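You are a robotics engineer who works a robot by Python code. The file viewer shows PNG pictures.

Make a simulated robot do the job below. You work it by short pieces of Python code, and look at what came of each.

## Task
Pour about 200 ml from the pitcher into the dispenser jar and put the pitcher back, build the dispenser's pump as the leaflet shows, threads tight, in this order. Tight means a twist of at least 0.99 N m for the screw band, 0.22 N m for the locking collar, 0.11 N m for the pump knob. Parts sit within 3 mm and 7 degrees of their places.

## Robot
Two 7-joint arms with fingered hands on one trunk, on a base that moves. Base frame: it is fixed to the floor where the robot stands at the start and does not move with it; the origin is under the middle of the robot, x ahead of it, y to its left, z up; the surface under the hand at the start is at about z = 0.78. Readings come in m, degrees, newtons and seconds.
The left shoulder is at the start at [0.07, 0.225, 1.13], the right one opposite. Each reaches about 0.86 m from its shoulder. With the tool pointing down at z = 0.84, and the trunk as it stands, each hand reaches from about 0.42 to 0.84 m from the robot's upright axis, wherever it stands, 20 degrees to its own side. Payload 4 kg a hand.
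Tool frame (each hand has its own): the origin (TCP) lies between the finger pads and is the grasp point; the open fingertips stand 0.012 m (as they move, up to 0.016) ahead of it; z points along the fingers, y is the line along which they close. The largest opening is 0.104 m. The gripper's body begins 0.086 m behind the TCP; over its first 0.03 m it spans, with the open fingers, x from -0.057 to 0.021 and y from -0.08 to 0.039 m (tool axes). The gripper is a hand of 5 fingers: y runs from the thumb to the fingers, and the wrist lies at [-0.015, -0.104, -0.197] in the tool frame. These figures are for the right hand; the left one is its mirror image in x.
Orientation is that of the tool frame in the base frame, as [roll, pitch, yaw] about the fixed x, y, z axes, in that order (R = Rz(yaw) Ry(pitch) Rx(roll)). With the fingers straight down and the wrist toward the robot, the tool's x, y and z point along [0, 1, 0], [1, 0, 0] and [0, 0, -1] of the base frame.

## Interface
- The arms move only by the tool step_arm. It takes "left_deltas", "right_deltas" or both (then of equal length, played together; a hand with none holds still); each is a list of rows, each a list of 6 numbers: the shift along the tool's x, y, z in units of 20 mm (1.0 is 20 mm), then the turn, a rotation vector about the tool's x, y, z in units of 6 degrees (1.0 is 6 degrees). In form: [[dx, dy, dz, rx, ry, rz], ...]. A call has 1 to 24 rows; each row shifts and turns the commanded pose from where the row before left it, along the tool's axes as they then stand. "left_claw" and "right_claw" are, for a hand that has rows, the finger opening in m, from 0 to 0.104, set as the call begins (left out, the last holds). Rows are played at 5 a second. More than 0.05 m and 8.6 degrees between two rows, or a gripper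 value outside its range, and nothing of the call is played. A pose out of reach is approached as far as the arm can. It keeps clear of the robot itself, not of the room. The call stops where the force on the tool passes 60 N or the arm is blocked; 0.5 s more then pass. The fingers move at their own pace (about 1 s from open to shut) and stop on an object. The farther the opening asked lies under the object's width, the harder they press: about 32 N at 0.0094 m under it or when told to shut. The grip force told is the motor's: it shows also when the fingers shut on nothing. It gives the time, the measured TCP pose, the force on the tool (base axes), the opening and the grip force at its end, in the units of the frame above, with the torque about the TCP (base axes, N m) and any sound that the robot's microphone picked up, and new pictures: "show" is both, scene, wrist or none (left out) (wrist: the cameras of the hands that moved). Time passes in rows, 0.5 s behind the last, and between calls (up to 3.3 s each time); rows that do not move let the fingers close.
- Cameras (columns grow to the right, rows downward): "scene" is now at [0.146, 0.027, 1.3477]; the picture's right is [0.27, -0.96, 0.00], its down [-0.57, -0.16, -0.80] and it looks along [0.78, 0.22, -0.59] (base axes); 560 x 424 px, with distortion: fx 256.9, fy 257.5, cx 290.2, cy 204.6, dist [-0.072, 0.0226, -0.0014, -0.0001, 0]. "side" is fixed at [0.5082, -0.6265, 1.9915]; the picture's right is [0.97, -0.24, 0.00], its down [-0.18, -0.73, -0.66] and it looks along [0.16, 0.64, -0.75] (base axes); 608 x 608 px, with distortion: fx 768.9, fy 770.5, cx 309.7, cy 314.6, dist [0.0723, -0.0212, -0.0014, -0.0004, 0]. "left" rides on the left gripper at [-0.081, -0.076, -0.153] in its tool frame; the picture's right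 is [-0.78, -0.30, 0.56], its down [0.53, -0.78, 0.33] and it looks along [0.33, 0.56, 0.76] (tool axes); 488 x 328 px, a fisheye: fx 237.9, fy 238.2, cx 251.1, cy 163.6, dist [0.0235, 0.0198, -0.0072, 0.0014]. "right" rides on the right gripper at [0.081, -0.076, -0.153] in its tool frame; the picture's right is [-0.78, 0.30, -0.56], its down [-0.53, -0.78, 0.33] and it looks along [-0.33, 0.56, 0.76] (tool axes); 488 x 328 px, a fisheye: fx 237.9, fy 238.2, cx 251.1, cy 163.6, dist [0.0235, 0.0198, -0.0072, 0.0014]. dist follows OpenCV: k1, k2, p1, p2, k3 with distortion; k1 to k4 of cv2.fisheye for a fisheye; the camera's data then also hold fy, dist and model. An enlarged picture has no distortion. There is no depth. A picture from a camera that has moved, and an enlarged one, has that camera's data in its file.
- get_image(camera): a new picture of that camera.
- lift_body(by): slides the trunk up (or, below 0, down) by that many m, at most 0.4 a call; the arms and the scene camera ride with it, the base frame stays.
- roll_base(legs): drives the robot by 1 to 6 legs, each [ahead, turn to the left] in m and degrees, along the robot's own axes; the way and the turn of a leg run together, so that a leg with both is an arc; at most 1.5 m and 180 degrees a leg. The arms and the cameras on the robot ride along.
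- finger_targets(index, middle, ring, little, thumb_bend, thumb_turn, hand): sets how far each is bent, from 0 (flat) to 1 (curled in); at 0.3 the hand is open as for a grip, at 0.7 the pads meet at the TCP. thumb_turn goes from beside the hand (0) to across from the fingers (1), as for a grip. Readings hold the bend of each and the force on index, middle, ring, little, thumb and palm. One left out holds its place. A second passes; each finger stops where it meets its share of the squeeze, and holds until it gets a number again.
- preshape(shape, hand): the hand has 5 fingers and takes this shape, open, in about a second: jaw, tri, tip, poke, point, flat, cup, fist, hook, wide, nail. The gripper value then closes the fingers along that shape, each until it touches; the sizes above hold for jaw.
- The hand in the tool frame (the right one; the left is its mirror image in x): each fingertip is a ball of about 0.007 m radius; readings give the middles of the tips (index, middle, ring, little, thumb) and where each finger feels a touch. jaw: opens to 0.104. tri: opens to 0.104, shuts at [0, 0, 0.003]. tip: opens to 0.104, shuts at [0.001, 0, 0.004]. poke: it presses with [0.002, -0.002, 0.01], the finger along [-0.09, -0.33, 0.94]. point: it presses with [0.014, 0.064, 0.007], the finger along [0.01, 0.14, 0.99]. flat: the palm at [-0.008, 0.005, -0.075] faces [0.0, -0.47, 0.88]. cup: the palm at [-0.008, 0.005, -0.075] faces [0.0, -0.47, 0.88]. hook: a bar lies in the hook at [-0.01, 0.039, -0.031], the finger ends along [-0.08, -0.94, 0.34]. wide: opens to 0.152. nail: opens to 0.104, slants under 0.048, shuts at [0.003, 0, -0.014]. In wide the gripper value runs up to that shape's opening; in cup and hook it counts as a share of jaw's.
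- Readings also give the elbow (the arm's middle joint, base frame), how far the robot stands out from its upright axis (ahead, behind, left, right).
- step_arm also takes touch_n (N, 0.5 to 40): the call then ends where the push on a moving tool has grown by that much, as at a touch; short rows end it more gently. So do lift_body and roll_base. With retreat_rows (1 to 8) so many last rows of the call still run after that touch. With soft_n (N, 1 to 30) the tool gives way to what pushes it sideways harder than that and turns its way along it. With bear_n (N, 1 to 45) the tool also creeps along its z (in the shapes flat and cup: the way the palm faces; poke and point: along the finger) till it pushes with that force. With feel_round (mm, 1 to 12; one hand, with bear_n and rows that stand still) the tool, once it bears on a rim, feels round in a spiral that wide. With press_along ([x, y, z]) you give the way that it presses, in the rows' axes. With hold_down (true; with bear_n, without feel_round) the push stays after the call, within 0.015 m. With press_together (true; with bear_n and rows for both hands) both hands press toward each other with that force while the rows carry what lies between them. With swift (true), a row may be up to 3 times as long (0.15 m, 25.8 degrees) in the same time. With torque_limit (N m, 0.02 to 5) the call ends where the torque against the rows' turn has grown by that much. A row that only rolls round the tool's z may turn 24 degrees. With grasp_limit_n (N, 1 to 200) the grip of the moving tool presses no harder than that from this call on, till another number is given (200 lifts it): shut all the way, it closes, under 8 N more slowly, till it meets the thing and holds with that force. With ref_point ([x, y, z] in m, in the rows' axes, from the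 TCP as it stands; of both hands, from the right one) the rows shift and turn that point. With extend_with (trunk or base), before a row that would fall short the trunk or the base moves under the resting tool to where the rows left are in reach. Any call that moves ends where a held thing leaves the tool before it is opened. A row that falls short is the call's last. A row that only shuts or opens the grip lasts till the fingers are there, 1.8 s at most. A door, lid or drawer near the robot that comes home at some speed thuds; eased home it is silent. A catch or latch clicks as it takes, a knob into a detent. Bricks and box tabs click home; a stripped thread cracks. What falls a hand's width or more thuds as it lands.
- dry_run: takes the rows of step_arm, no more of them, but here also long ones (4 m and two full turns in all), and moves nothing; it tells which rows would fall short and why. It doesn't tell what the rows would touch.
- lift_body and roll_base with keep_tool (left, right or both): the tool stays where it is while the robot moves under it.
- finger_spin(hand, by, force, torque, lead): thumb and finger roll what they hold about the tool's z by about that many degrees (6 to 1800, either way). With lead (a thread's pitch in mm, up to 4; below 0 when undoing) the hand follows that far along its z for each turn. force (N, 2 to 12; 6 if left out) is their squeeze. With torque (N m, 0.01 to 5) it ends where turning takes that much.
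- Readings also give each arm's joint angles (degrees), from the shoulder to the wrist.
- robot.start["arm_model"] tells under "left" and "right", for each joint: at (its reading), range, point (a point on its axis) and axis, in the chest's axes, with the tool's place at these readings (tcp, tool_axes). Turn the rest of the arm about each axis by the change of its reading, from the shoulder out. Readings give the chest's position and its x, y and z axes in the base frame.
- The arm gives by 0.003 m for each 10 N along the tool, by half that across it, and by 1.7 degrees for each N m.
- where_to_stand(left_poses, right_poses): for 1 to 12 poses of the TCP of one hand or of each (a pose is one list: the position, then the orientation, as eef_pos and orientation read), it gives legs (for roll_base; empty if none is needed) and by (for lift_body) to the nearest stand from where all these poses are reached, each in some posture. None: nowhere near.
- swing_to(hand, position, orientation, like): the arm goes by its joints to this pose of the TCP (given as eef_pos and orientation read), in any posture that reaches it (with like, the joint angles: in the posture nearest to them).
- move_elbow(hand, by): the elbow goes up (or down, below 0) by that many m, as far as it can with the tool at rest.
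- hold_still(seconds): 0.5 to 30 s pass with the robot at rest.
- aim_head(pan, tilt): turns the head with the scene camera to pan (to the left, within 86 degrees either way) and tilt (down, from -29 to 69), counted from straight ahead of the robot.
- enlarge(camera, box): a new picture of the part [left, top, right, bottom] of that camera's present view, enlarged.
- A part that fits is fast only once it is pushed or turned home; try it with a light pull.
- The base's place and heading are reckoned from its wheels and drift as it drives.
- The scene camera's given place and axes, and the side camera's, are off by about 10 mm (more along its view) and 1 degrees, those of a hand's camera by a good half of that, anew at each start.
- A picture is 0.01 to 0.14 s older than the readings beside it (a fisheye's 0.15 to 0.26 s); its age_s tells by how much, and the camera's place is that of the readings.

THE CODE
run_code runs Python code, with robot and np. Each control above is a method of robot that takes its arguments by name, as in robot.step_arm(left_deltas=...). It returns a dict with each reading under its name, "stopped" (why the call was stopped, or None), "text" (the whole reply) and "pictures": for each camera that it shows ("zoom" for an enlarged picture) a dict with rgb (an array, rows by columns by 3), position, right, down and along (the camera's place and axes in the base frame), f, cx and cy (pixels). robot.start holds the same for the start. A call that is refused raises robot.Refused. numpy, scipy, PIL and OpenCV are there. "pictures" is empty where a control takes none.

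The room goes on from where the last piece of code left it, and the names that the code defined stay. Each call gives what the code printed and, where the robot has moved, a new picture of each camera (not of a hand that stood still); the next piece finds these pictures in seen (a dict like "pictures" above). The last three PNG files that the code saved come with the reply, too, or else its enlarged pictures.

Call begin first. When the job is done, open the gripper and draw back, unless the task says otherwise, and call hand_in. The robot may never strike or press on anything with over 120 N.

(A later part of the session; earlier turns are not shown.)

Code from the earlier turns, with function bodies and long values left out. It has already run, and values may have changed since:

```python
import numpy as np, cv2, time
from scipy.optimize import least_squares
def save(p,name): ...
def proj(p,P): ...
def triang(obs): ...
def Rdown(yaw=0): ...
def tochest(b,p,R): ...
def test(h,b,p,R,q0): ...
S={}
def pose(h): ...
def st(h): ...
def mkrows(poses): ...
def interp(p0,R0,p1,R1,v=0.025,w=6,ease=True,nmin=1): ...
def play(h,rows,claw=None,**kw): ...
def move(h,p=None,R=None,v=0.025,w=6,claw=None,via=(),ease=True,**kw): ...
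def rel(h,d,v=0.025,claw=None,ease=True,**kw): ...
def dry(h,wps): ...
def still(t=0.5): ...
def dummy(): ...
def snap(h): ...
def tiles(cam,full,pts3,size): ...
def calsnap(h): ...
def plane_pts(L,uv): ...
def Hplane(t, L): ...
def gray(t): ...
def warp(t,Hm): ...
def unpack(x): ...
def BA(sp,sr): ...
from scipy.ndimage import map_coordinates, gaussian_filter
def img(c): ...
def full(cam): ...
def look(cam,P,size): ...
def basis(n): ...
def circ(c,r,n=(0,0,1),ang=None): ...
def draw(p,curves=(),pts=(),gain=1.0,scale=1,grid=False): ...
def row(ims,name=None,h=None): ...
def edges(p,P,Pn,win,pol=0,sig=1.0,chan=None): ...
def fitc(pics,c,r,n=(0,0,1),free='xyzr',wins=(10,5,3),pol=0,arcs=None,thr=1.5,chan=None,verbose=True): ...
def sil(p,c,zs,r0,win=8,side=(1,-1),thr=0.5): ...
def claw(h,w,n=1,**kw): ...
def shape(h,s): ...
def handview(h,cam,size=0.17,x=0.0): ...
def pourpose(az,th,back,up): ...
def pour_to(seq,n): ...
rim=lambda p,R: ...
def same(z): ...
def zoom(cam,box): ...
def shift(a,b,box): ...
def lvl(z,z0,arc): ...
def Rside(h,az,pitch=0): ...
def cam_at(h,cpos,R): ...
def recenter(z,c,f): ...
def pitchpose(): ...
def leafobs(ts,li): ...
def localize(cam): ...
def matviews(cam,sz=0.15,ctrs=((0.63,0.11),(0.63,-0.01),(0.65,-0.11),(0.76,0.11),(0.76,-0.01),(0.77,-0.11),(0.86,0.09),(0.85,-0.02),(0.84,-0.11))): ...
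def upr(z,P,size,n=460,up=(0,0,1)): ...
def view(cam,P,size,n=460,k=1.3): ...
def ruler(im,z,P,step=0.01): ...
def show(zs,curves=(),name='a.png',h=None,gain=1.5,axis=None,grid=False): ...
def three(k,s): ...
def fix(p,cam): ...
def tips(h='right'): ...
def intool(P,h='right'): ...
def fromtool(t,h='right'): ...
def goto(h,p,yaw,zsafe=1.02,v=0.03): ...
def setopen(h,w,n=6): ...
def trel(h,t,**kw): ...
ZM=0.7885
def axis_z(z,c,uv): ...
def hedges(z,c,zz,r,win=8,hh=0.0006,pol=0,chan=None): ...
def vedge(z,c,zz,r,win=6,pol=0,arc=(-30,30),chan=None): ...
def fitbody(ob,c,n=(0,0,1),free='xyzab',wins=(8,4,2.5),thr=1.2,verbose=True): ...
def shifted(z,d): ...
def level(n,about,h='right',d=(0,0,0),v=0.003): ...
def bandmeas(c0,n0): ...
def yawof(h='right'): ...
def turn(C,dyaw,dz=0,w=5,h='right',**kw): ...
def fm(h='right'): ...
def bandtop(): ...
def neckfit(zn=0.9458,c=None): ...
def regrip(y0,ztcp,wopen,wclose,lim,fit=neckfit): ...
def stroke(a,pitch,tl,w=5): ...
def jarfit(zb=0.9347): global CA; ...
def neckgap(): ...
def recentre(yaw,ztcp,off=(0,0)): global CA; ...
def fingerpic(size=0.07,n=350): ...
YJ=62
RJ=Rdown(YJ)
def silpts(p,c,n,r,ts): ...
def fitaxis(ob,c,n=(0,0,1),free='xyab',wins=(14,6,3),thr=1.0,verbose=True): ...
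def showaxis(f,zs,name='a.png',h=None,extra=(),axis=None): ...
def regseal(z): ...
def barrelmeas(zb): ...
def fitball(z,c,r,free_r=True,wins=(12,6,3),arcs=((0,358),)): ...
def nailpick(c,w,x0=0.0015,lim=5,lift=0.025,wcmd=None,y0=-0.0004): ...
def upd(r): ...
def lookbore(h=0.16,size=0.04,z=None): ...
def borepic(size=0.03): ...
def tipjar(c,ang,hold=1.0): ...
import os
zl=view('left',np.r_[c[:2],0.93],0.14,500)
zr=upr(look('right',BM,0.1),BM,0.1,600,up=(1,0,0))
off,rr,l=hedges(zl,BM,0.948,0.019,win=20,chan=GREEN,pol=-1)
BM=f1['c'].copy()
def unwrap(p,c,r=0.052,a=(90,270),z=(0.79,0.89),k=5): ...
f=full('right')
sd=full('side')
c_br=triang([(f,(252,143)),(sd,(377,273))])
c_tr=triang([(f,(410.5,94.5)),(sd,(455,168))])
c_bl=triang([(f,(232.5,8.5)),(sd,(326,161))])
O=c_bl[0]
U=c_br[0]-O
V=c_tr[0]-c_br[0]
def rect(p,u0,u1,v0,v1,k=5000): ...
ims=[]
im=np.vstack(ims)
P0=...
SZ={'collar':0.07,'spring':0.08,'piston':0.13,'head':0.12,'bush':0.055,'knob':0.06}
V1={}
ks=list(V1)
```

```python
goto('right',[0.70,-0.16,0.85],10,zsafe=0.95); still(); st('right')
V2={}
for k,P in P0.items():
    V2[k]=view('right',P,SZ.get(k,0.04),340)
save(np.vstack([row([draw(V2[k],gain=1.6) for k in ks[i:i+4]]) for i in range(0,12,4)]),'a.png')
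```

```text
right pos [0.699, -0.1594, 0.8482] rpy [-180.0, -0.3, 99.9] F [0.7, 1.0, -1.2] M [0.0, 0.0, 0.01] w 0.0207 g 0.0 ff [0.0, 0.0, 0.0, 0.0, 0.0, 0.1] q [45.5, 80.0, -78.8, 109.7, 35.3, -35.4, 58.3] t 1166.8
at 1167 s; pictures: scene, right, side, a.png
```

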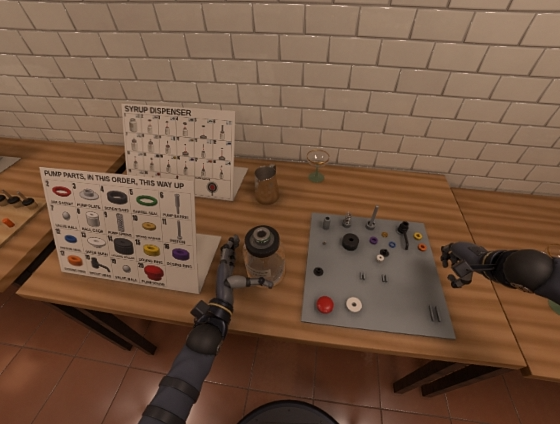

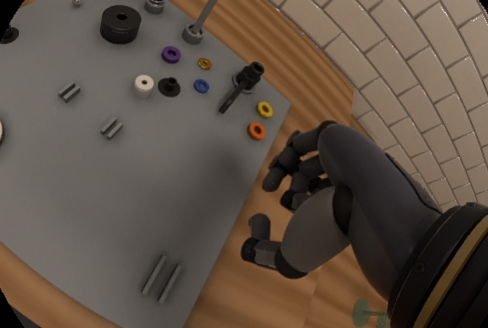

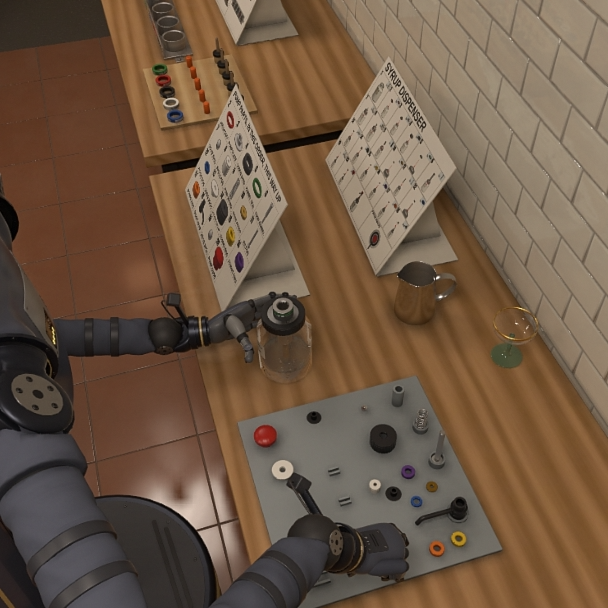

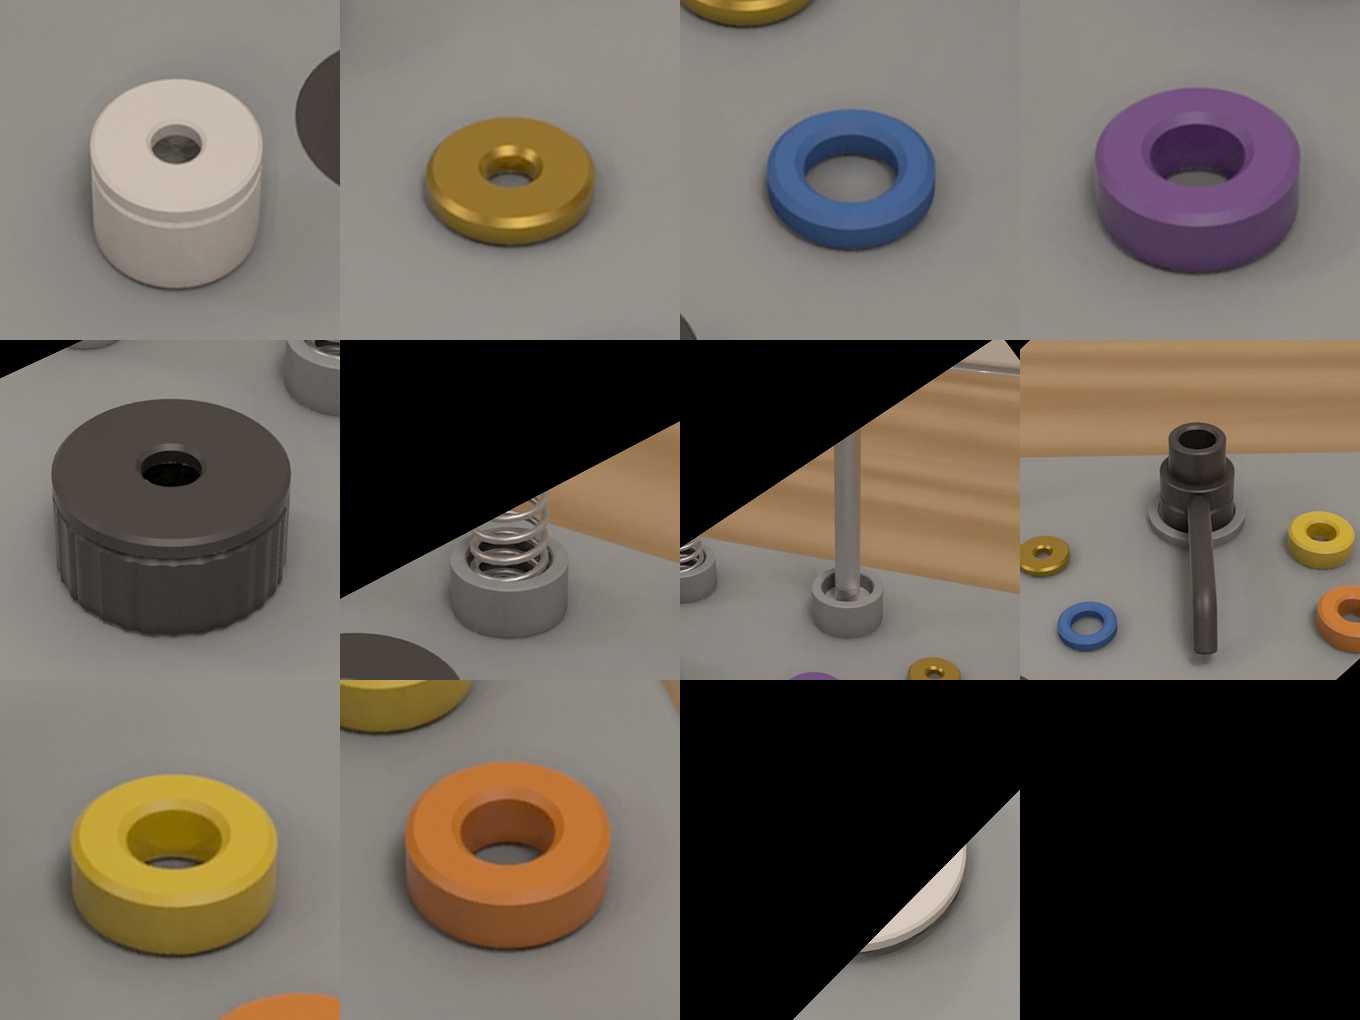

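```python
src='''
def cyl(zs,c,r,h,zb=None,free='xyrh',wins=(25,10,4,2.5),verbose=True,arcs=((-85,85),(95,265)),thr=1.2):
    """upright cylinder from its outline: near arc at the bottom zb, far arc at the top"""
    if isinstance(zs,dict): zs=[zs]
    x=np.array([c[0],c[1],r,h,ZM if zb is None else zb],float); fi=[i for i,k in enumerate('xyrhz') if k in free]
    cc=lambda x,top,ang,dr=0: circ(np.r_[x[:2],x[4]+top*x[3]],x[2]+dr,(0,0,1),ang)
    for win in wins:
        D=[]
        for p in zs:
            az=np.degrees(np.arctan2(*(p['position'][:2]-x[:2])[::-1]))
            for a0,a1 in arcs:
                top=int(abs(((a0+a1)/2+180)%360-180)>90)
                ang=az+np.arange(a0,a1+.1,2.); q,nn,e,ok=edges(p,cc(x,top,ang),cc(x,top,ang,0.0005),win); ok&=e>thr
                if ok.any(): D.append((p,top,ang[ok],q[ok],nn[ok]))
        def res(y):
            z=x.copy();z[fi]=y
            return np.concatenate([np.sum((proj(p,cc(z,t,a))-q)*nn,axis=1) for p,t,a,q,nn in D])
        y=x[fi]
        for fs in (win/3,0.7): y=least_squares(res,y,loss='cauchy',f_scale=fs,x_scale=0.001).x
        x[fi]=y
    e=res(y)
    if verbose: print('cyl xy',np.round(x[:2]*1000,2),'r %.2f h %.2f zb %.1f'%tuple(x[2:]*1000),'inl %d/%d'%((abs(e)<1).sum(),len(e)))
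    return dict(c=np.r_[x[:2],x[4]],r=x[2],h=x[3],P=[cc(x,0,np.arange(0,360,6.)),cc(x,1,np.arange(0,360,6.))])
'''
open('lib12.py','w').write(src); exec(src)
G={'cage':(0.010,0.014),'washer':(0.0098,0.003),'blue':(0.0098,0.003),'purple':(0.012,0.008),'collar':(0.0245,0.025),'yellow':(0.012,0.008),'orange':(0.012,0.008)}
PT={};ims=[]
for k,(r,h) in G.items():
    print(k); f=cyl(V2[k],P0[k],r,h); PT[k]=f
    if k not in('yellow','orange'): f1=cyl(V1[k],f['c'],f['r'],f['h'],free='xyr')
    ims.append(draw(V2[k],f['P'],gain=1.5))
print('spring top',triang([(V1['spring'],(170,104)),(view('side',(0.866,0.093,0.83),0.1,340),(170,170))]))
sv=[view('scene',P0[k],SZ.get(k,0.04)*1.2,340) for k in ('spring','piston','head','knob')]
save(np.vstack([row(ims[:4]),row(ims[4:]+[draw(view('scene',P0['bush'],0.06,340),gain=1.5)]),row([draw(s,gain=1.5,grid=True) for s in sv])]),'a.png')
```

```text
cage
cyl xy [749.45  -6.16] r 9.85 h 14.66 zb 788.5 inl 172/172
cyl xy [750.53  -6.06] r 9.92 h 14.66 zb 788.5 inl 172/172
washer
cyl xy [849.22 -25.77] r 9.90 h 0.24 zb 788.5 inl 171/172
cyl xy [849.37 -26.45] r 9.96 h 0.24 zb 788.5 inl 161/168
blue
cyl xy [811.05 -47.31] r 9.78 h 3.94 zb 788.5 inl 149/167
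cyl xy [812.97 -47.13] r 9.76 h 3.94 zb 788.5 inl 150/167
purple
cyl xy [814.33   8.72] r 11.86 h 7.98 zb 788.5 inl 162/171
cyl xy [816.26   9.24] r 11.91 h 7.98 zb 788.5 inl 152/169
collar
cyl xy [789.67  79.43] r 23.61 h 24.14 zb 788.5 inl 159/171
cyl xy [791.23  80.28] r 23.87 h 24.14 zb 788.5 inl 143/171
yellow
cyl xy [ 855.62 -128.15] r 11.73 h 8.30 zb 788.5 inl 143/163
orange
cyl xy [ 815.65 -135.65] r 11.85 h 7.96 zb 788.5 inl 153/165
spring top (array([0.8658, 0.0915, 0.837 ]), [0.002965486783644367, 0.002965486783644321])
at 1167 s; pictures: a.png
```

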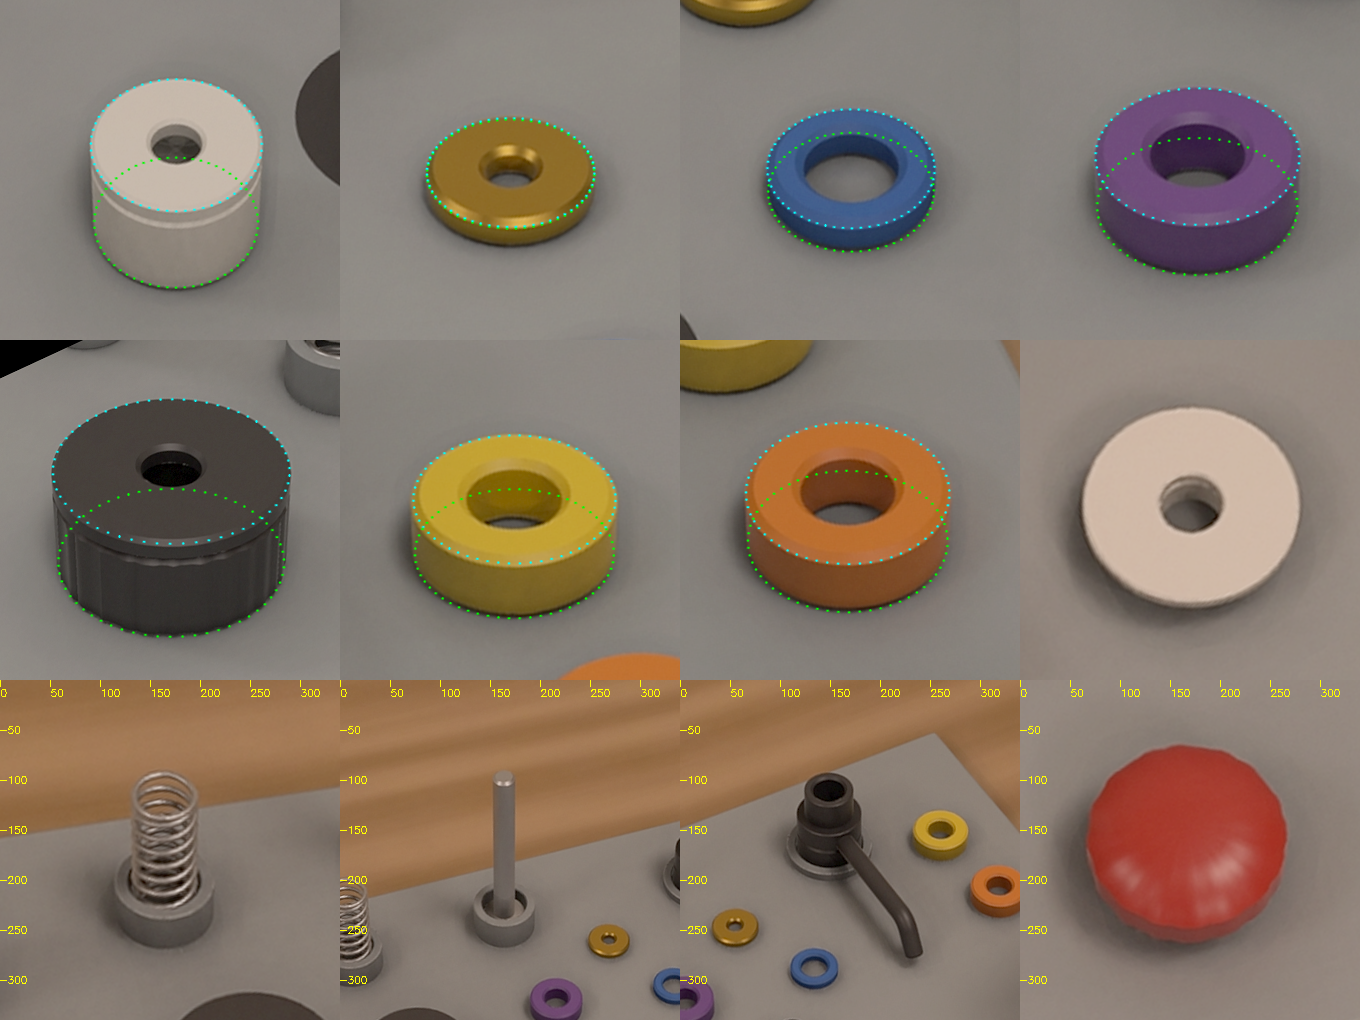

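```python
rel('right',[0,0,0.04]); shape('right','tip'); claw('right',0.038,6,grasp_limit_n=5)
c=np.array([0.7503,-0.0061,ZM]); R=Rdown(62)
goto('right',np.r_[c[:2],0.825]-R@[0.001,0,0],62,zsafe=0.888); still(); st('right'); print(tips().tolist())
z=view('right',c+[0,0,0.007],0.06,500); f=cyl(z,c,0.0099,0.0147,free='xy'); print(intool(f['c']))
show([z],f['P'])
```

```text
right pos [0.7516, -0.0052, 0.826] rpy [-179.8, 0.1, 151.7] F [-0.4, 1.0, -0.4] M [0.0, -0.01, 0.0] w 0.0396 g 0.0 ff [0.1, 0.0, 0.0, 0.0, 0.0, 0.0] q [56.0, 55.4, -81.3, 86.2, 91.0, -35.7, -31.4] t 1175.5
[[0.0016, 0.0257, 0.0039], [-0.0089, -0.0044, -0.0469], [-0.0255, -0.0064, -0.0549], [-0.0371, -0.008, -0.0625], [-0.0003, -0.0269, 0.0027]]
cyl xy [750.36  -3.84] r 9.90 h 14.70 zb 788.5 inl 172/172
[0.0018 0.0007 0.0375]
at 1176 s; pictures: scene, right, side, a.png
```

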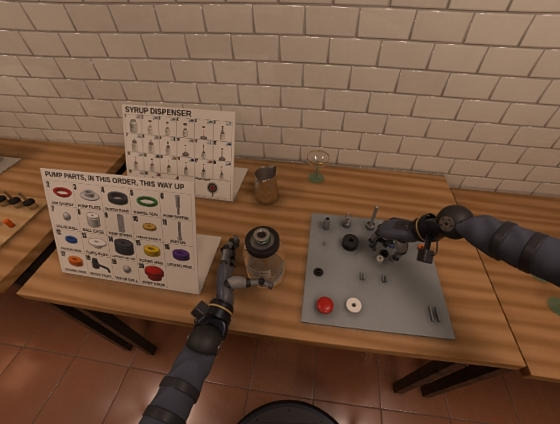

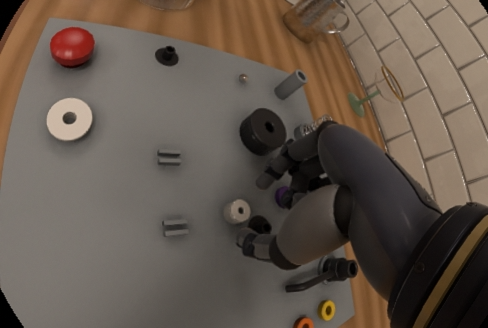

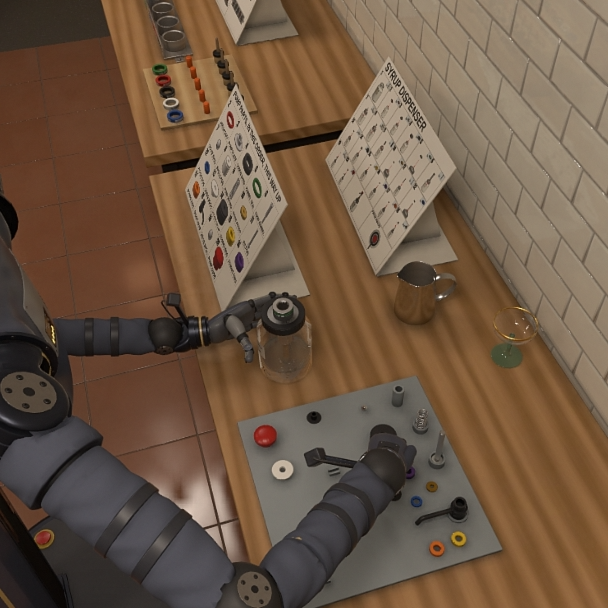

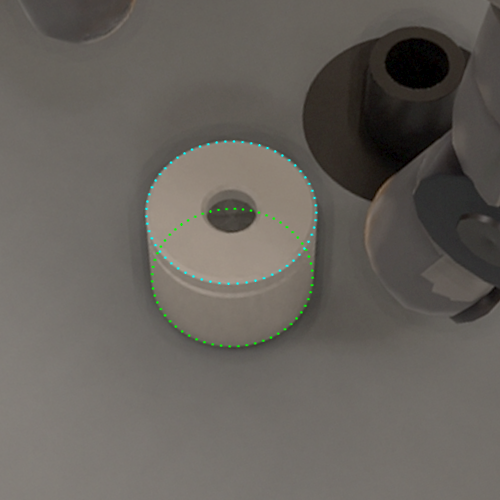

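```python
d=intool(f['c'])-[0.001,-0.0005,0.015]; trel('right',[d[0],d[1],0]); trel('right',[0,0,d[2]],v=0.004,touch_n=3); still(); st('right')
z0=view('right',f['c']+[0,0,0.007],0.06,450); f=cyl(z0,f['c'],0.0099,0.0147,free='xy',wins=(12,5,3),arcs=((-50,50),(130,230))); print(intool(f['c']))
claw('right',0.008,8,grasp_limit_n=5); st('right'); print(tips()[[0,4]].tolist(),S['right_touch'])
rel('right',[0,0,0.03],v=0.004); still(); st('right'); print(tips()[[0,4]].tolist(),S['right_touch'])
cc=fromtool([0.001,-0.0005,0.015]); z1=view('right',cc+[0,0,0.007],0.06,450); f1=cyl(z1,cc,0.0099,0.0147,zb=cc[2],free='xy',wins=(12,5,3),arcs=((-50,50),(130,230))); print(intool(f1['c']))
row([draw(z0,f['P'],gain=1.5),draw(z1,f1['P'],gain=1.5)],'a.png')
```

```text
right pos [0.7513, -0.0048, 0.8036] rpy [-179.8, 0.1, 151.7] F [-1.0, 0.3, 0.4] M [-0.01, 0.0, 0.01] w 0.0396 g 0.0 ff [0.0, 0.0, 0.0, 0.1, 0.0, 0.1] q [53.8, 53.5, -81.2, 83.3, 91.4, -33.9, -33.5] t 1178.4
cyl xy [750.13  -5.66] r 9.90 h 14.70 zb 788.5 inl 102/102
[ 0.0007 -0.0013  0.0151]
right pos [0.7514, -0.0049, 0.8037] rpy [-179.8, 0.1, 151.7] F [0.9, -0.1, 0.0] M [-0.05, 0.01, 0.01] w 0.0169 g 5.0 ff [4.0, 0.2, 0.0, 0.0, 4.1, 0.1] q [53.8, 53.5, -81.2, 83.3, 91.4, -33.9, -33.5] t 1180.6
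[[0.0009, 0.0137, 0.0038], [0.0001, -0.0162, 0.0026]] [[0.001, 0.0092, 0.0046], None, None, None, [0.0017, -0.011, 0.0037]]
right pos [0.751, -0.0052, 0.8332] rpy [-179.8, 0.1, 151.7] F [-0.3, -0.3, 0.0] M [0.0, -0.03, 0.0] w 0.0159 g 5.2 ff [3.9, 0.0, 0.0, 0.0, 4.0, 0.1] q [56.1, 55.8, -80.4, 87.3, 90.1, -36.7, -30.2] t 1183.3
[[0.0009, 0.0137, 0.0038], [0.001, -0.0154, 0.0027]] [[0.0013, 0.0089, 0.0042], None, None, None, [0.002, -0.0106, 0.0027]]
cyl xy [748.85  -4.19] r 9.90 h 14.70 zb 818.2 inl 98/99
[ 0.0024 -0.0001  0.015 ]
at 1183 s; pictures: scene, right, side, a.png
```

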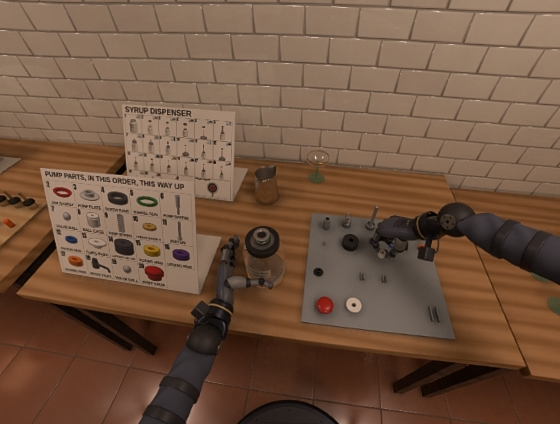

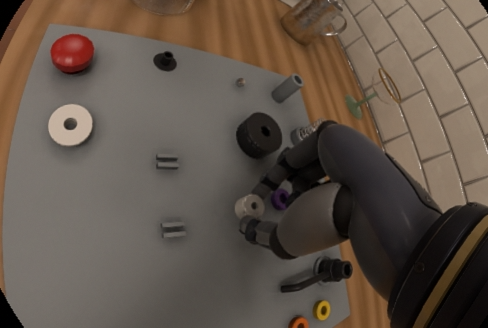

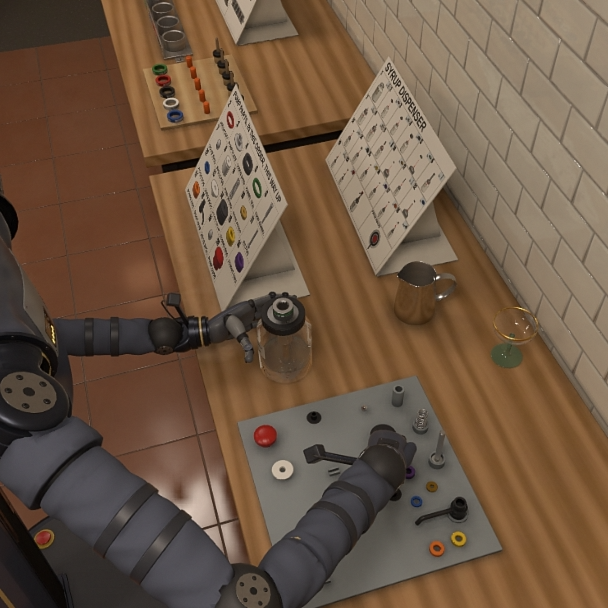

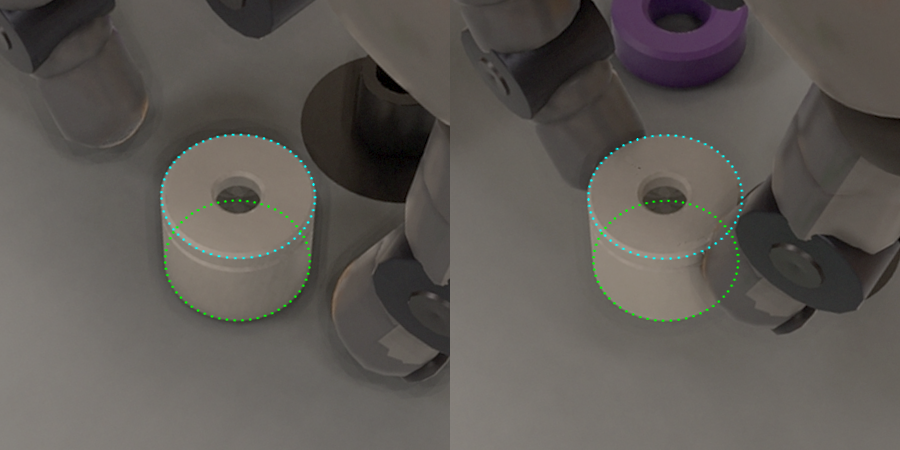

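```python
T=intool(f1['c'])
goto('right',BM+[0,0,0.008]-RJ@T,YJ,zsafe=1.0); still(); st('right')
cc=fromtool(T)
zl=regseal(view('left',BM+[0,0,0.008],0.07,560)); zr=view('right',BM+[0,0,0.008],0.07,560)
off,rr,l=hedges(zl,cc,cc[2]+0.002,0.0099,win=14); print('cage vs pred',off,rr)
fr=cyl(zr,cc,0.0099,0.0147,zb=cc[2],free='xy',wins=(12,5,3),arcs=((-50,50),(130,230))); 
fm_=fitc(zr,BM,0.0188,free='xy',wins=(14,6,3),pol=-1,arcs=[(-110,40)])
show([zl,zr],fr['P']+[fm_['P'],circ(fm_['c'],0.0125)],axis=BM)
```

```text
right pos [0.6607, 0.3027, 0.9788] rpy [179.6, 0.2, 152.2] F [0.2, 0.4, -0.3] M [0.0, 0.01, -0.01] w 0.0188 g 3.5 ff [2.2, 0.0, 0.0, 0.0, 2.2, 0.0] q [74.3, 21.1, -84.4, 100.1, 57.5, -59.2, 30.5] t 1188.7
Traceback (most recent call last):
  File "code121", line 4, in <module>
    zl=regseal(view('left',BM+[0,0,0.008],0.07,560)); zr=view('right',BM+[0,0,0.008],0.07,560)
ValueError: need at least one array to concatenate
at 1189 s; pictures: scene, right, side, 1224_zoom.png
```

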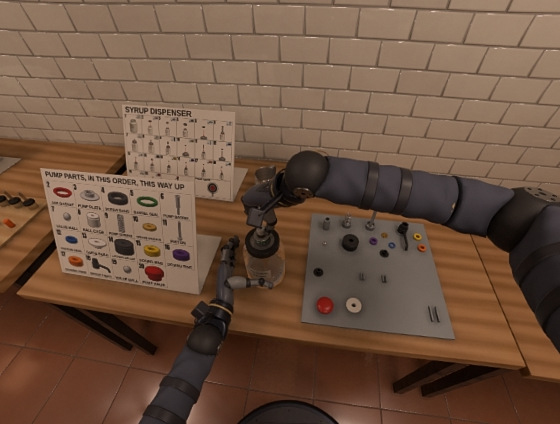

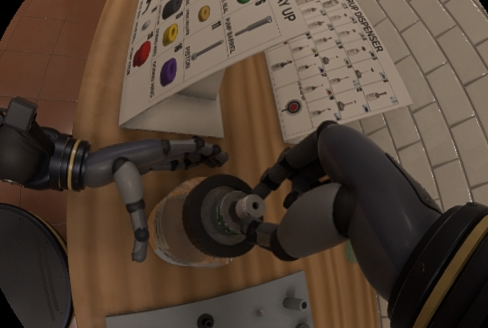

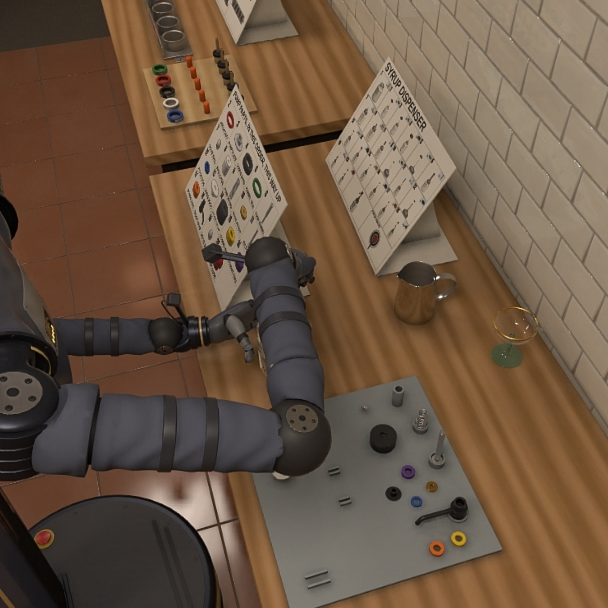

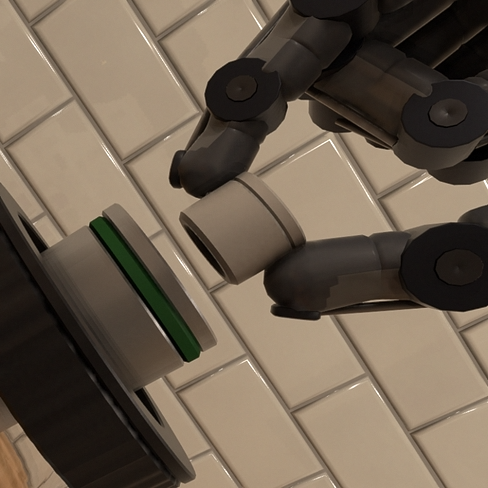

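```python
zl=view('left',BM+[0,0,0.008],0.07,560); zr=view('right',BM+[0,0,0.008],0.07,560)
fr=cyl(zr,cc,0.0099,0.0147,zb=cc[2],free='xy',wins=(12,5,3),arcs=((-50,50),(130,230))); 
fm_=fitc(zr,BM,0.0188,free='xy',wins=(14,6,3),pol=-1,arcs=[(-110,40)])
row([ruler(draw(zl,gain=1.5,grid=True),zl,BM),draw(zr,fr['P']+[fm_['P'],circ(fm_['c'],0.0125)],gain=1.5)],'a.png')
```

```text
cyl xy [659.44 303.61] r 9.90 h 14.70 zb 963.8 inl 96/101
circle c [0.659  0.3037 0.954 ] r 18.80 tilt [0. 0.] inl 62/76 med 0.28
at 1189 s; pictures: a.png
```

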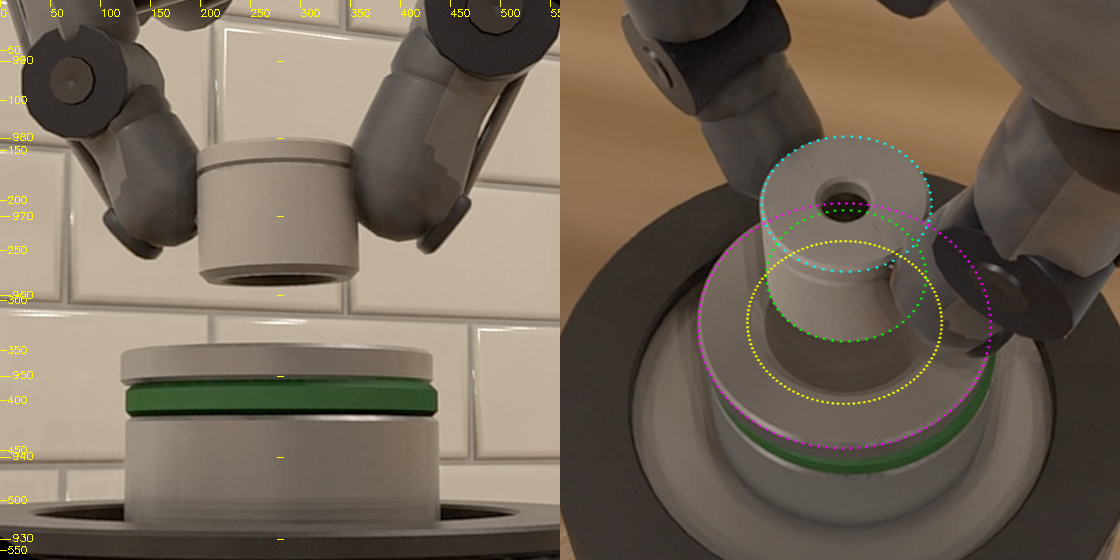

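```python
rel('right',[-0.0007,0,0]); rel('right',[0,0,-0.007],v=0.002); rel('right',[0,0,-0.0048],v=0.0007,ease=False,touch_n=1.5); still(); st('right'); print(S['right_touch'],S['right_mean force'])
zl=view('left',BM+[0,0,0.008],0.07,560); zr=view('right',BM+[0,0,0.008],0.07,560)
row([ruler(draw(zl,gain=1.5,grid=True),zl,BM),draw(zr,gain=1.5)],'a.png')
```

```text
right pos [0.6598, 0.3031, 0.9657] rpy [179.6, 0.2, 152.2] F [-0.1, -0.4, 0.7] M [-0.02, -0.02, -0.01] w 0.0189 g 2.7 ff [2.3, 0.1, 0.0, 0.1, 2.2, 0.0] q [73.0, 21.2, -84.9, 99.8, 56.2, -58.3, 30.5] t 1192.5
[[0.0021, 0.0098, 0.0043], None, None, None, [0.0012, -0.0098, 0.0031]] [-0.28, 0.19, 0.72]
at 1193 s; pictures: scene, right, side, a.png
```

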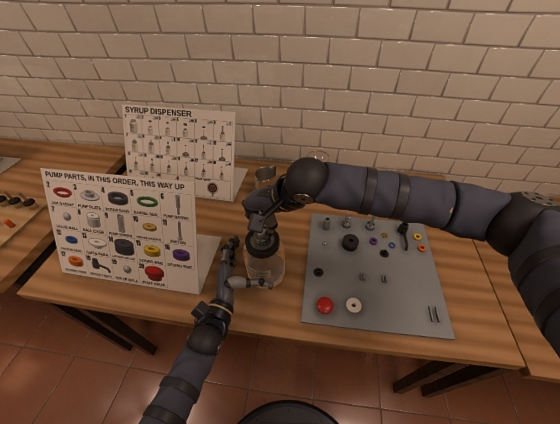

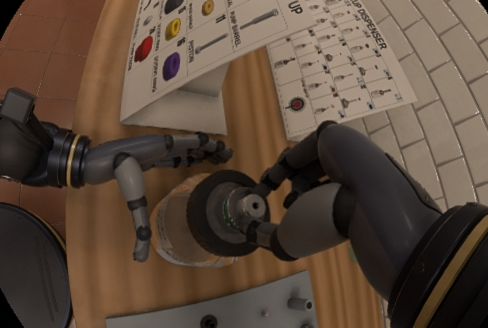

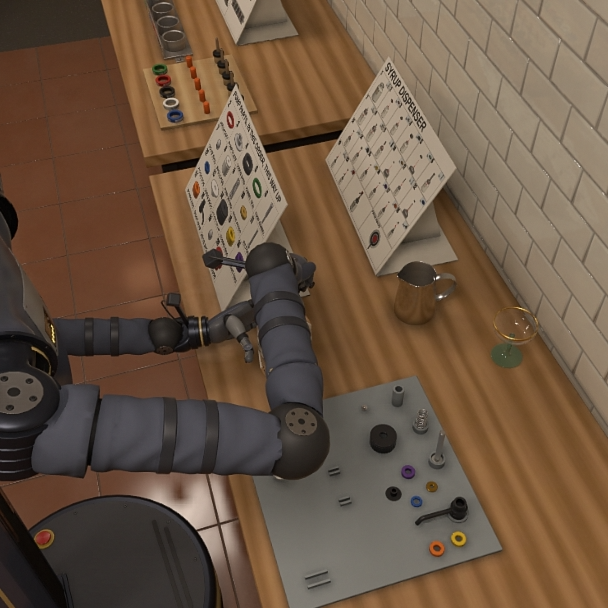

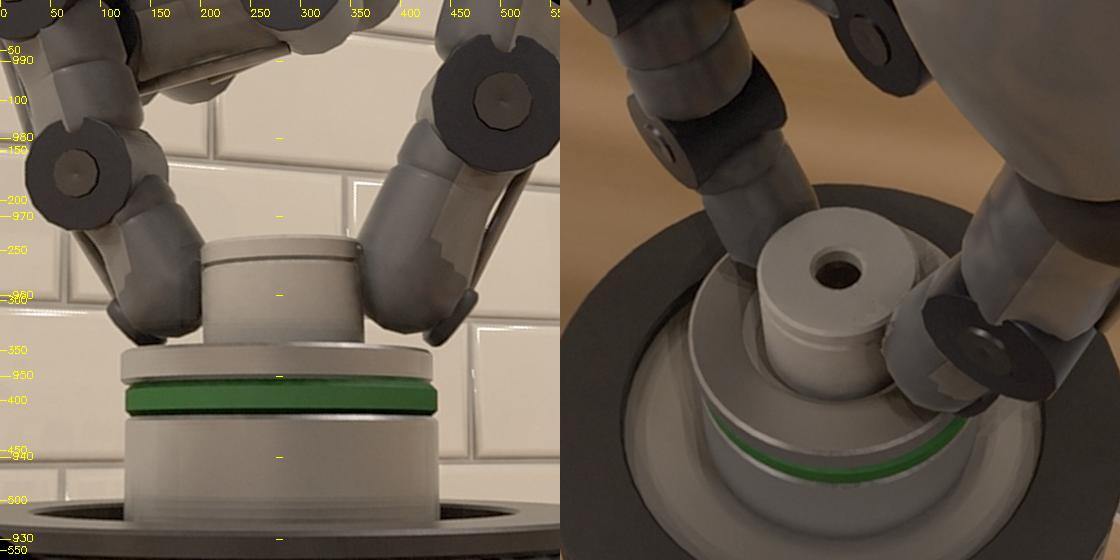

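```python
LV=np.array([-0.3373,-0.9414,0]); rel('right',-0.0005*LV); claw('right',0.034,6); print(S.get('heard')); 
zl=view('left',BM+[0,0,0.008],0.07,400)
rel('right',[0,0,0.03],v=0.01); lookbore(0.19); z,c_=borepic(); show([zl,z])
```

```text
thud
mouth [0.6527 0.3067 0.954 ] 26
at 1199 s; pictures: scene, right, side, a.png
```

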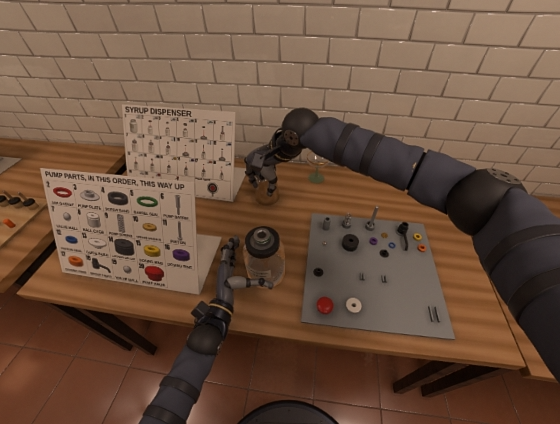

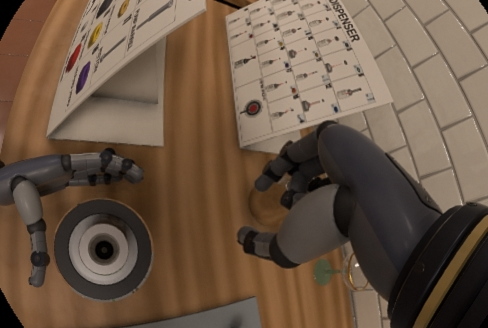

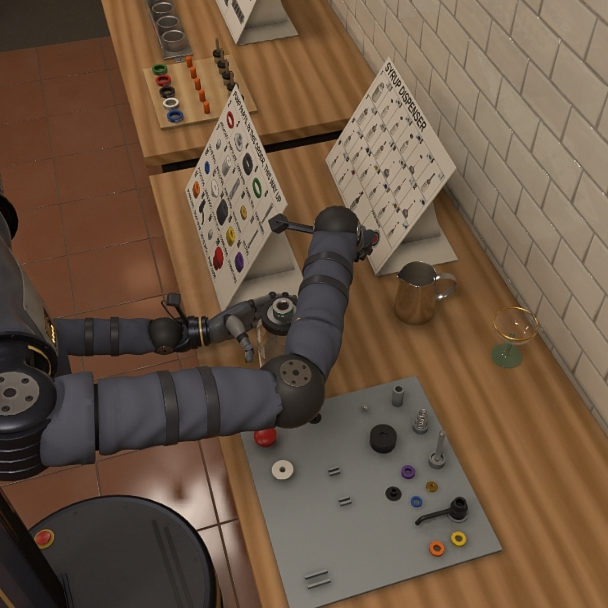

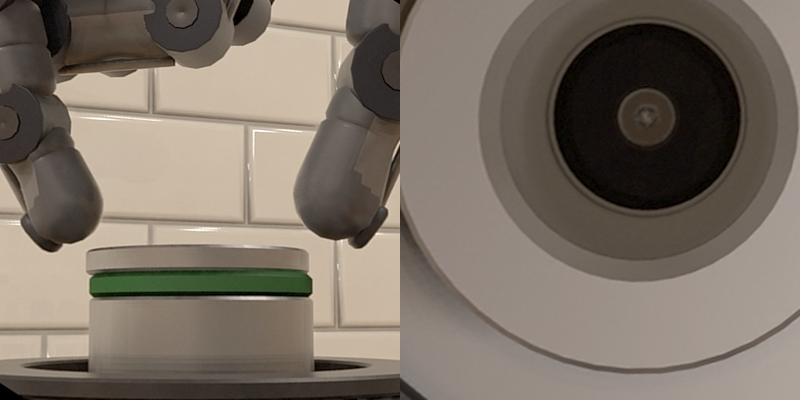

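```python
z=upr(look('right',BM,0.04),BM,0.03,700,up=(1,0,0)); print(z['position'])
fa=fitc(z,BM,0.0125,free='xyr',wins=(25,10,4),pol=1); fb=fitc(z,fa['c']-[0,0,0.002],0.0105,free='xyr',wins=(12,6,3),pol=1)
fc=fitc(z,np.r_[fa['c'][:2],0.877],0.0099,free='xyz',wins=(25,8,3),pol=1)
fh=fitc(z,fc['c'],0.003,free='xyr',wins=(12,6,3),pol=-1)
g=z['rgb'].astype(float).mean(2); u=proj(z,fc['c'])[0]
rr=np.arange(120,215,1.5); an=np.radians(np.arange(0,360,5)); pr=[np.median(map_coordinates(g,[u[1]+r*np.sin(an),u[0]+r*np.cos(an)],order=1)) for r in rr]
print(np.c_[rr,np.round(pr)].astype(int).tolist(), z['f'])
save(draw(z,[fa['P'][::3],fb['P'][::3],fc['P'][::4],fh['P'][::8]],gain=2.2),'a.png')
```

```text
[0.6598 0.3016 1.1446]
circle c [0.6585 0.3039 0.954 ] r 11.97 tilt [0. 0.] inl 180/180 med 0.23
circle c [0.6585 0.3039 0.952 ] r 10.51 tilt [0. 0.] inl 167/167 med 0.24
circle c [0.6585 0.3039 0.874 ] r 9.90 tilt [0. 0.] inl 180/180 med 0.24
circle c [0.6585 0.3039 0.874 ] r 3.07 tilt [0. 0.] inl 180/180 med 0.25
[[120, 4], [121, 4], [123, 4], [124, 4], [126, 4], [127, 4], [129, 4], [130, 4], [132, 4], [133, 4], [135, 3], [136, 3], [138, 3], [139, 3], [141, 3], [142, 2], [144, 2], [145, 2], [147, 2], [148, 2], [150, 2], [151, 2], [153, 2], [154, 2], [156, 2], [157, 2], [159, 1], [160, 1], [162, 6], [163, 18], [165, 32], [166, 42], [168, 43], [169, 39], [171, 35], [172, 30], [174, 29], [175, 34], [177, 39], [178, 42], [180, 43], [181, 43], [183, 43], [184, 43], [186, 43], [187, 43], [189, 43], [190, 43], [192, 43], [193, 43], [195, 43], [196, 43], [198, 43], [199, 43], [201, 43], [202, 43], [204, 44], [205, 43], [207, 44], [208, 44], [210, 44], [211, 45], [213, 45], [214, 46]] 4448.351599870728
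at 1199 s; pictures: a.png
```

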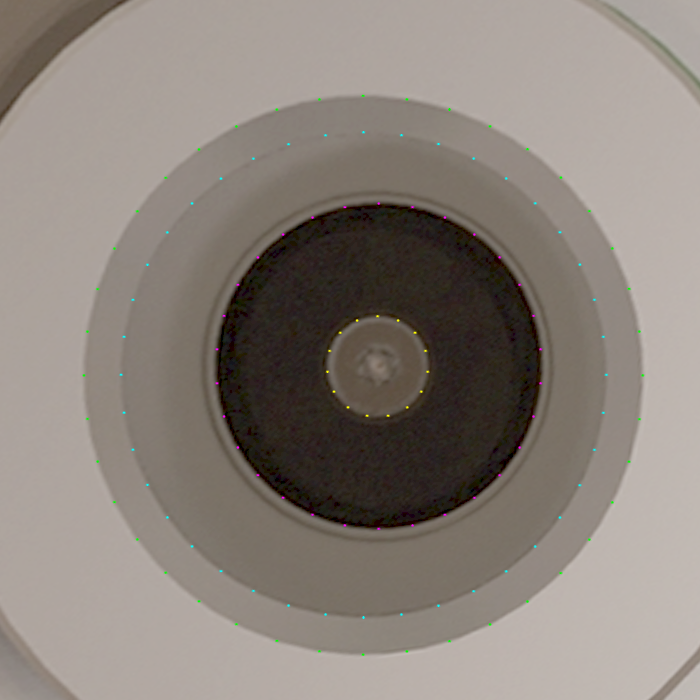

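```python
BM=np.array([0.6588,0.3043,0.954]); SE=np.r_[BM[:2],0.9502]
print('spring',triang([(V1['spring'],(170,104)),(sv[0],(165,113))]))
print('piston',triang([(V1['piston'],(165,87)),(sv[1],(164,98))]))
print('head',triang([(V1['head'],(144,91)),(sv[2],(149,109)),(V2['head'],(177,98))]))
for k in ('spring','piston'):
    cyl(V2[k],P0[k],0.0138,0.015,arcs=((-85,85),),free='xyr')
goto('right',[0.866,0.093,0.93],35,zsafe=0.99); still(); st('right')
zs=[view('right',(0.866,0.093,0.82),0.09,460),view('right',(0.87,0.017,0.85),0.16,460),view('scene',(0.866,0.06,0.86),0.2,460)]
show(zs,grid=True)
```

```text
spring (array([0.8684, 0.0941, 0.8364]), [0.00037351527967494893, 0.0003735152796747492])
piston (array([0.8741, 0.0188, 0.8825]), [0.0006976261457440088, 0.0006976261457439682])
head (array([ 0.8755, -0.0821,  0.8232]), [0.0006054325676445742, 0.0005841794316069095, 0.00026914999909666417])
cyl xy [865.07  92.42] r 14.05 h 15.00 zb 788.5 inl 86/86
cyl xy [870.2   18.12] r 14.44 h 15.00 zb 788.5 inl 85/86
right pos [0.864, 0.0926, 0.9308] rpy [-179.9, 0.2, 124.8] F [-0.1, 0.5, 0.2] M [0.0, 0.0, -0.02] w 0.0345 g 0.0 ff [0.0, 0.1, 0.0, 0.0, 0.0, 0.1] q [71.6, 37.2, -81.1, 75.6, 65.7, -48.5, 17.7] t 1202.8
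at 1203 s; pictures: scene, right, side, a.png
```

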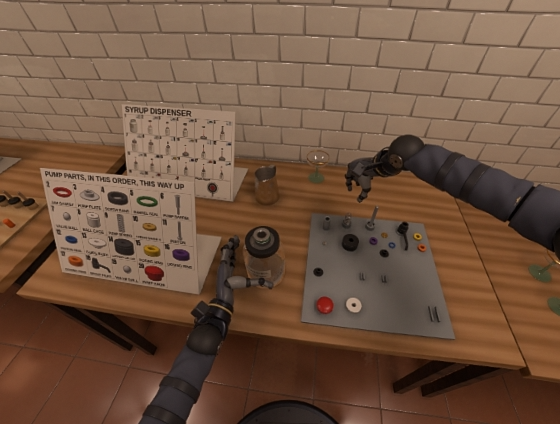

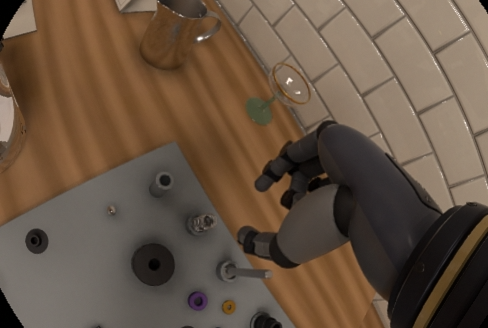

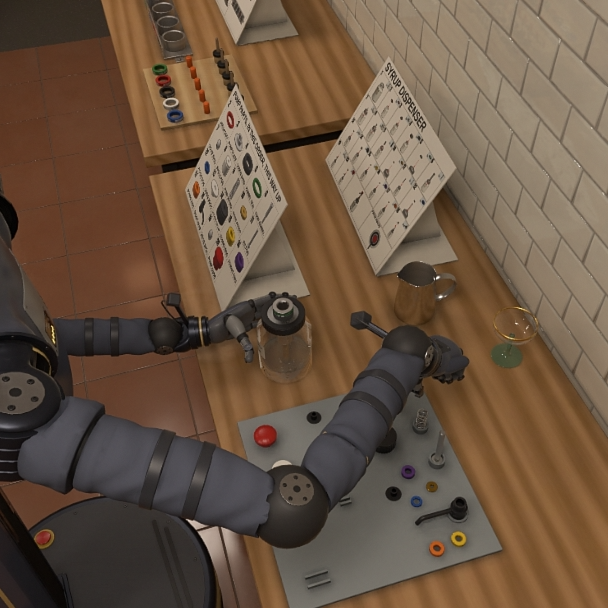

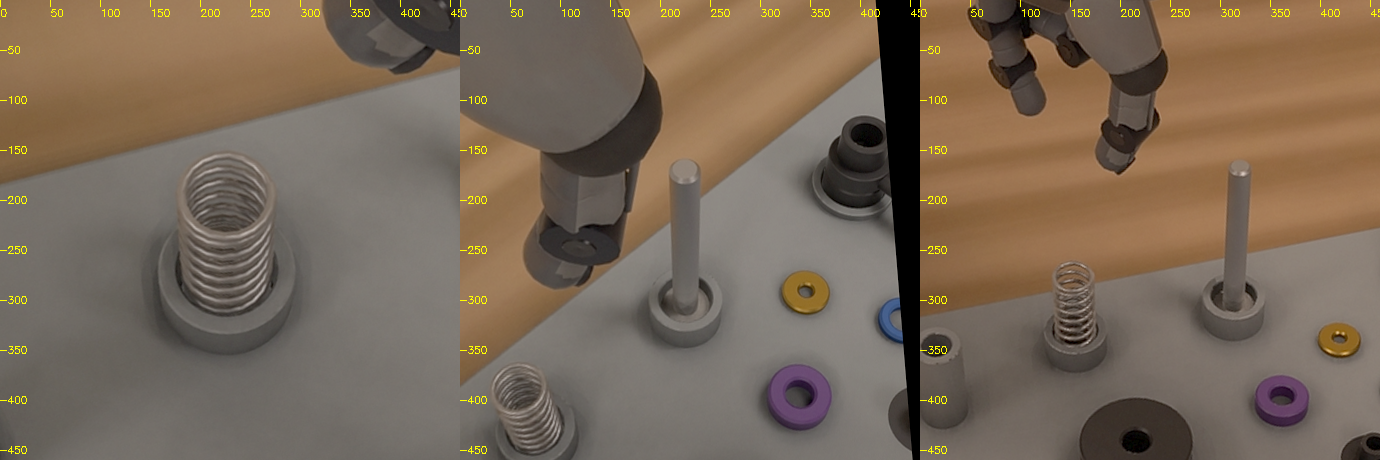

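```python
print('spring',triang([(V1['spring'],(170,104)),(sv[0],(165,113)),(zs[0],(226,194))]))
print('piston',triang([(V1['piston'],(165,87)),(sv[1],(164,98)),(zs[1],(224,171))]))
hs=cyl(zs[0],(0.866,0.093),0.0138,0.015,arcs=((-85,85),),free='xyr')
hp=cyl(zs[1],(0.871,0.018),0.0138,0.015,arcs=((-85,85),),free='xyr',wins=(8,4,2))
print('tops on holder axes', axis_z(zs[0],(226,194),hs['c']) if True else 0, axis_z(zs[1],(224,171),hp['c']))
ZS=0.8385; R=Rdown(35)
goto('right',np.r_[hs['c'][:2],0.856]-R@[0.001,0,0],35,zsafe=0.92); still(); st('right')
z=view('right',np.r_[hs['c'][:2],0.82],0.08,560)
hs=cyl(z,hs['c'],0.0138,0.015,arcs=((-85,85),),free='xyr'); ft=fitc(z,np.r_[hs['c'][:2],ZS],0.0094,free='xyr',arcs=[(80,280)],wins=(14,6,3)); print(intool(ft['c']),intool(hs['c']))
show([z,view('scene',(0.866,0.08,0.85),0.16,560)],[hs['P'][0],ft['P']],grid=True)
```

```text
spring (array([0.8662, 0.0938, 0.8383]), [0.0011193802702487272, 0.00040105249897035494, 0.0009869403565621374])
piston (array([0.8709, 0.0191, 0.8853]), [0.00138295996955038, 0.00047035794453996065, 0.0009653256168370083])
cyl xy [868.06  91.55] r 12.03 h 15.00 zb 788.5 inl 41/56
cyl xy [870.48  19.12] r 14.78 h 15.00 zb 788.5 inl 68/73
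Traceback (most recent call last):
  File "code127", line 5, in <module>
    print('tops on holder axes', axis_z(zs[0],(226,194),hs['c']) if True else 0, axis_z(zs[1],(224,171),hp['c']))
                                 ~~~~~~^^^^^^^^^^^^^^^^^^^^^^^^^
  File "code56", line 6, in axis_z
    d=pix2ray(z,uv)[0];o=z['position'];t=((np.array(c[:2])-o[:2])@d[:2])/(d[:2]@d[:2]);return o+t*d
      ~~~~~~~^^^^^^
ValueError: cannot reshape array of size 3 into shape (1,2)
at 1203 s; pictures: none, as the robot has not moved
```

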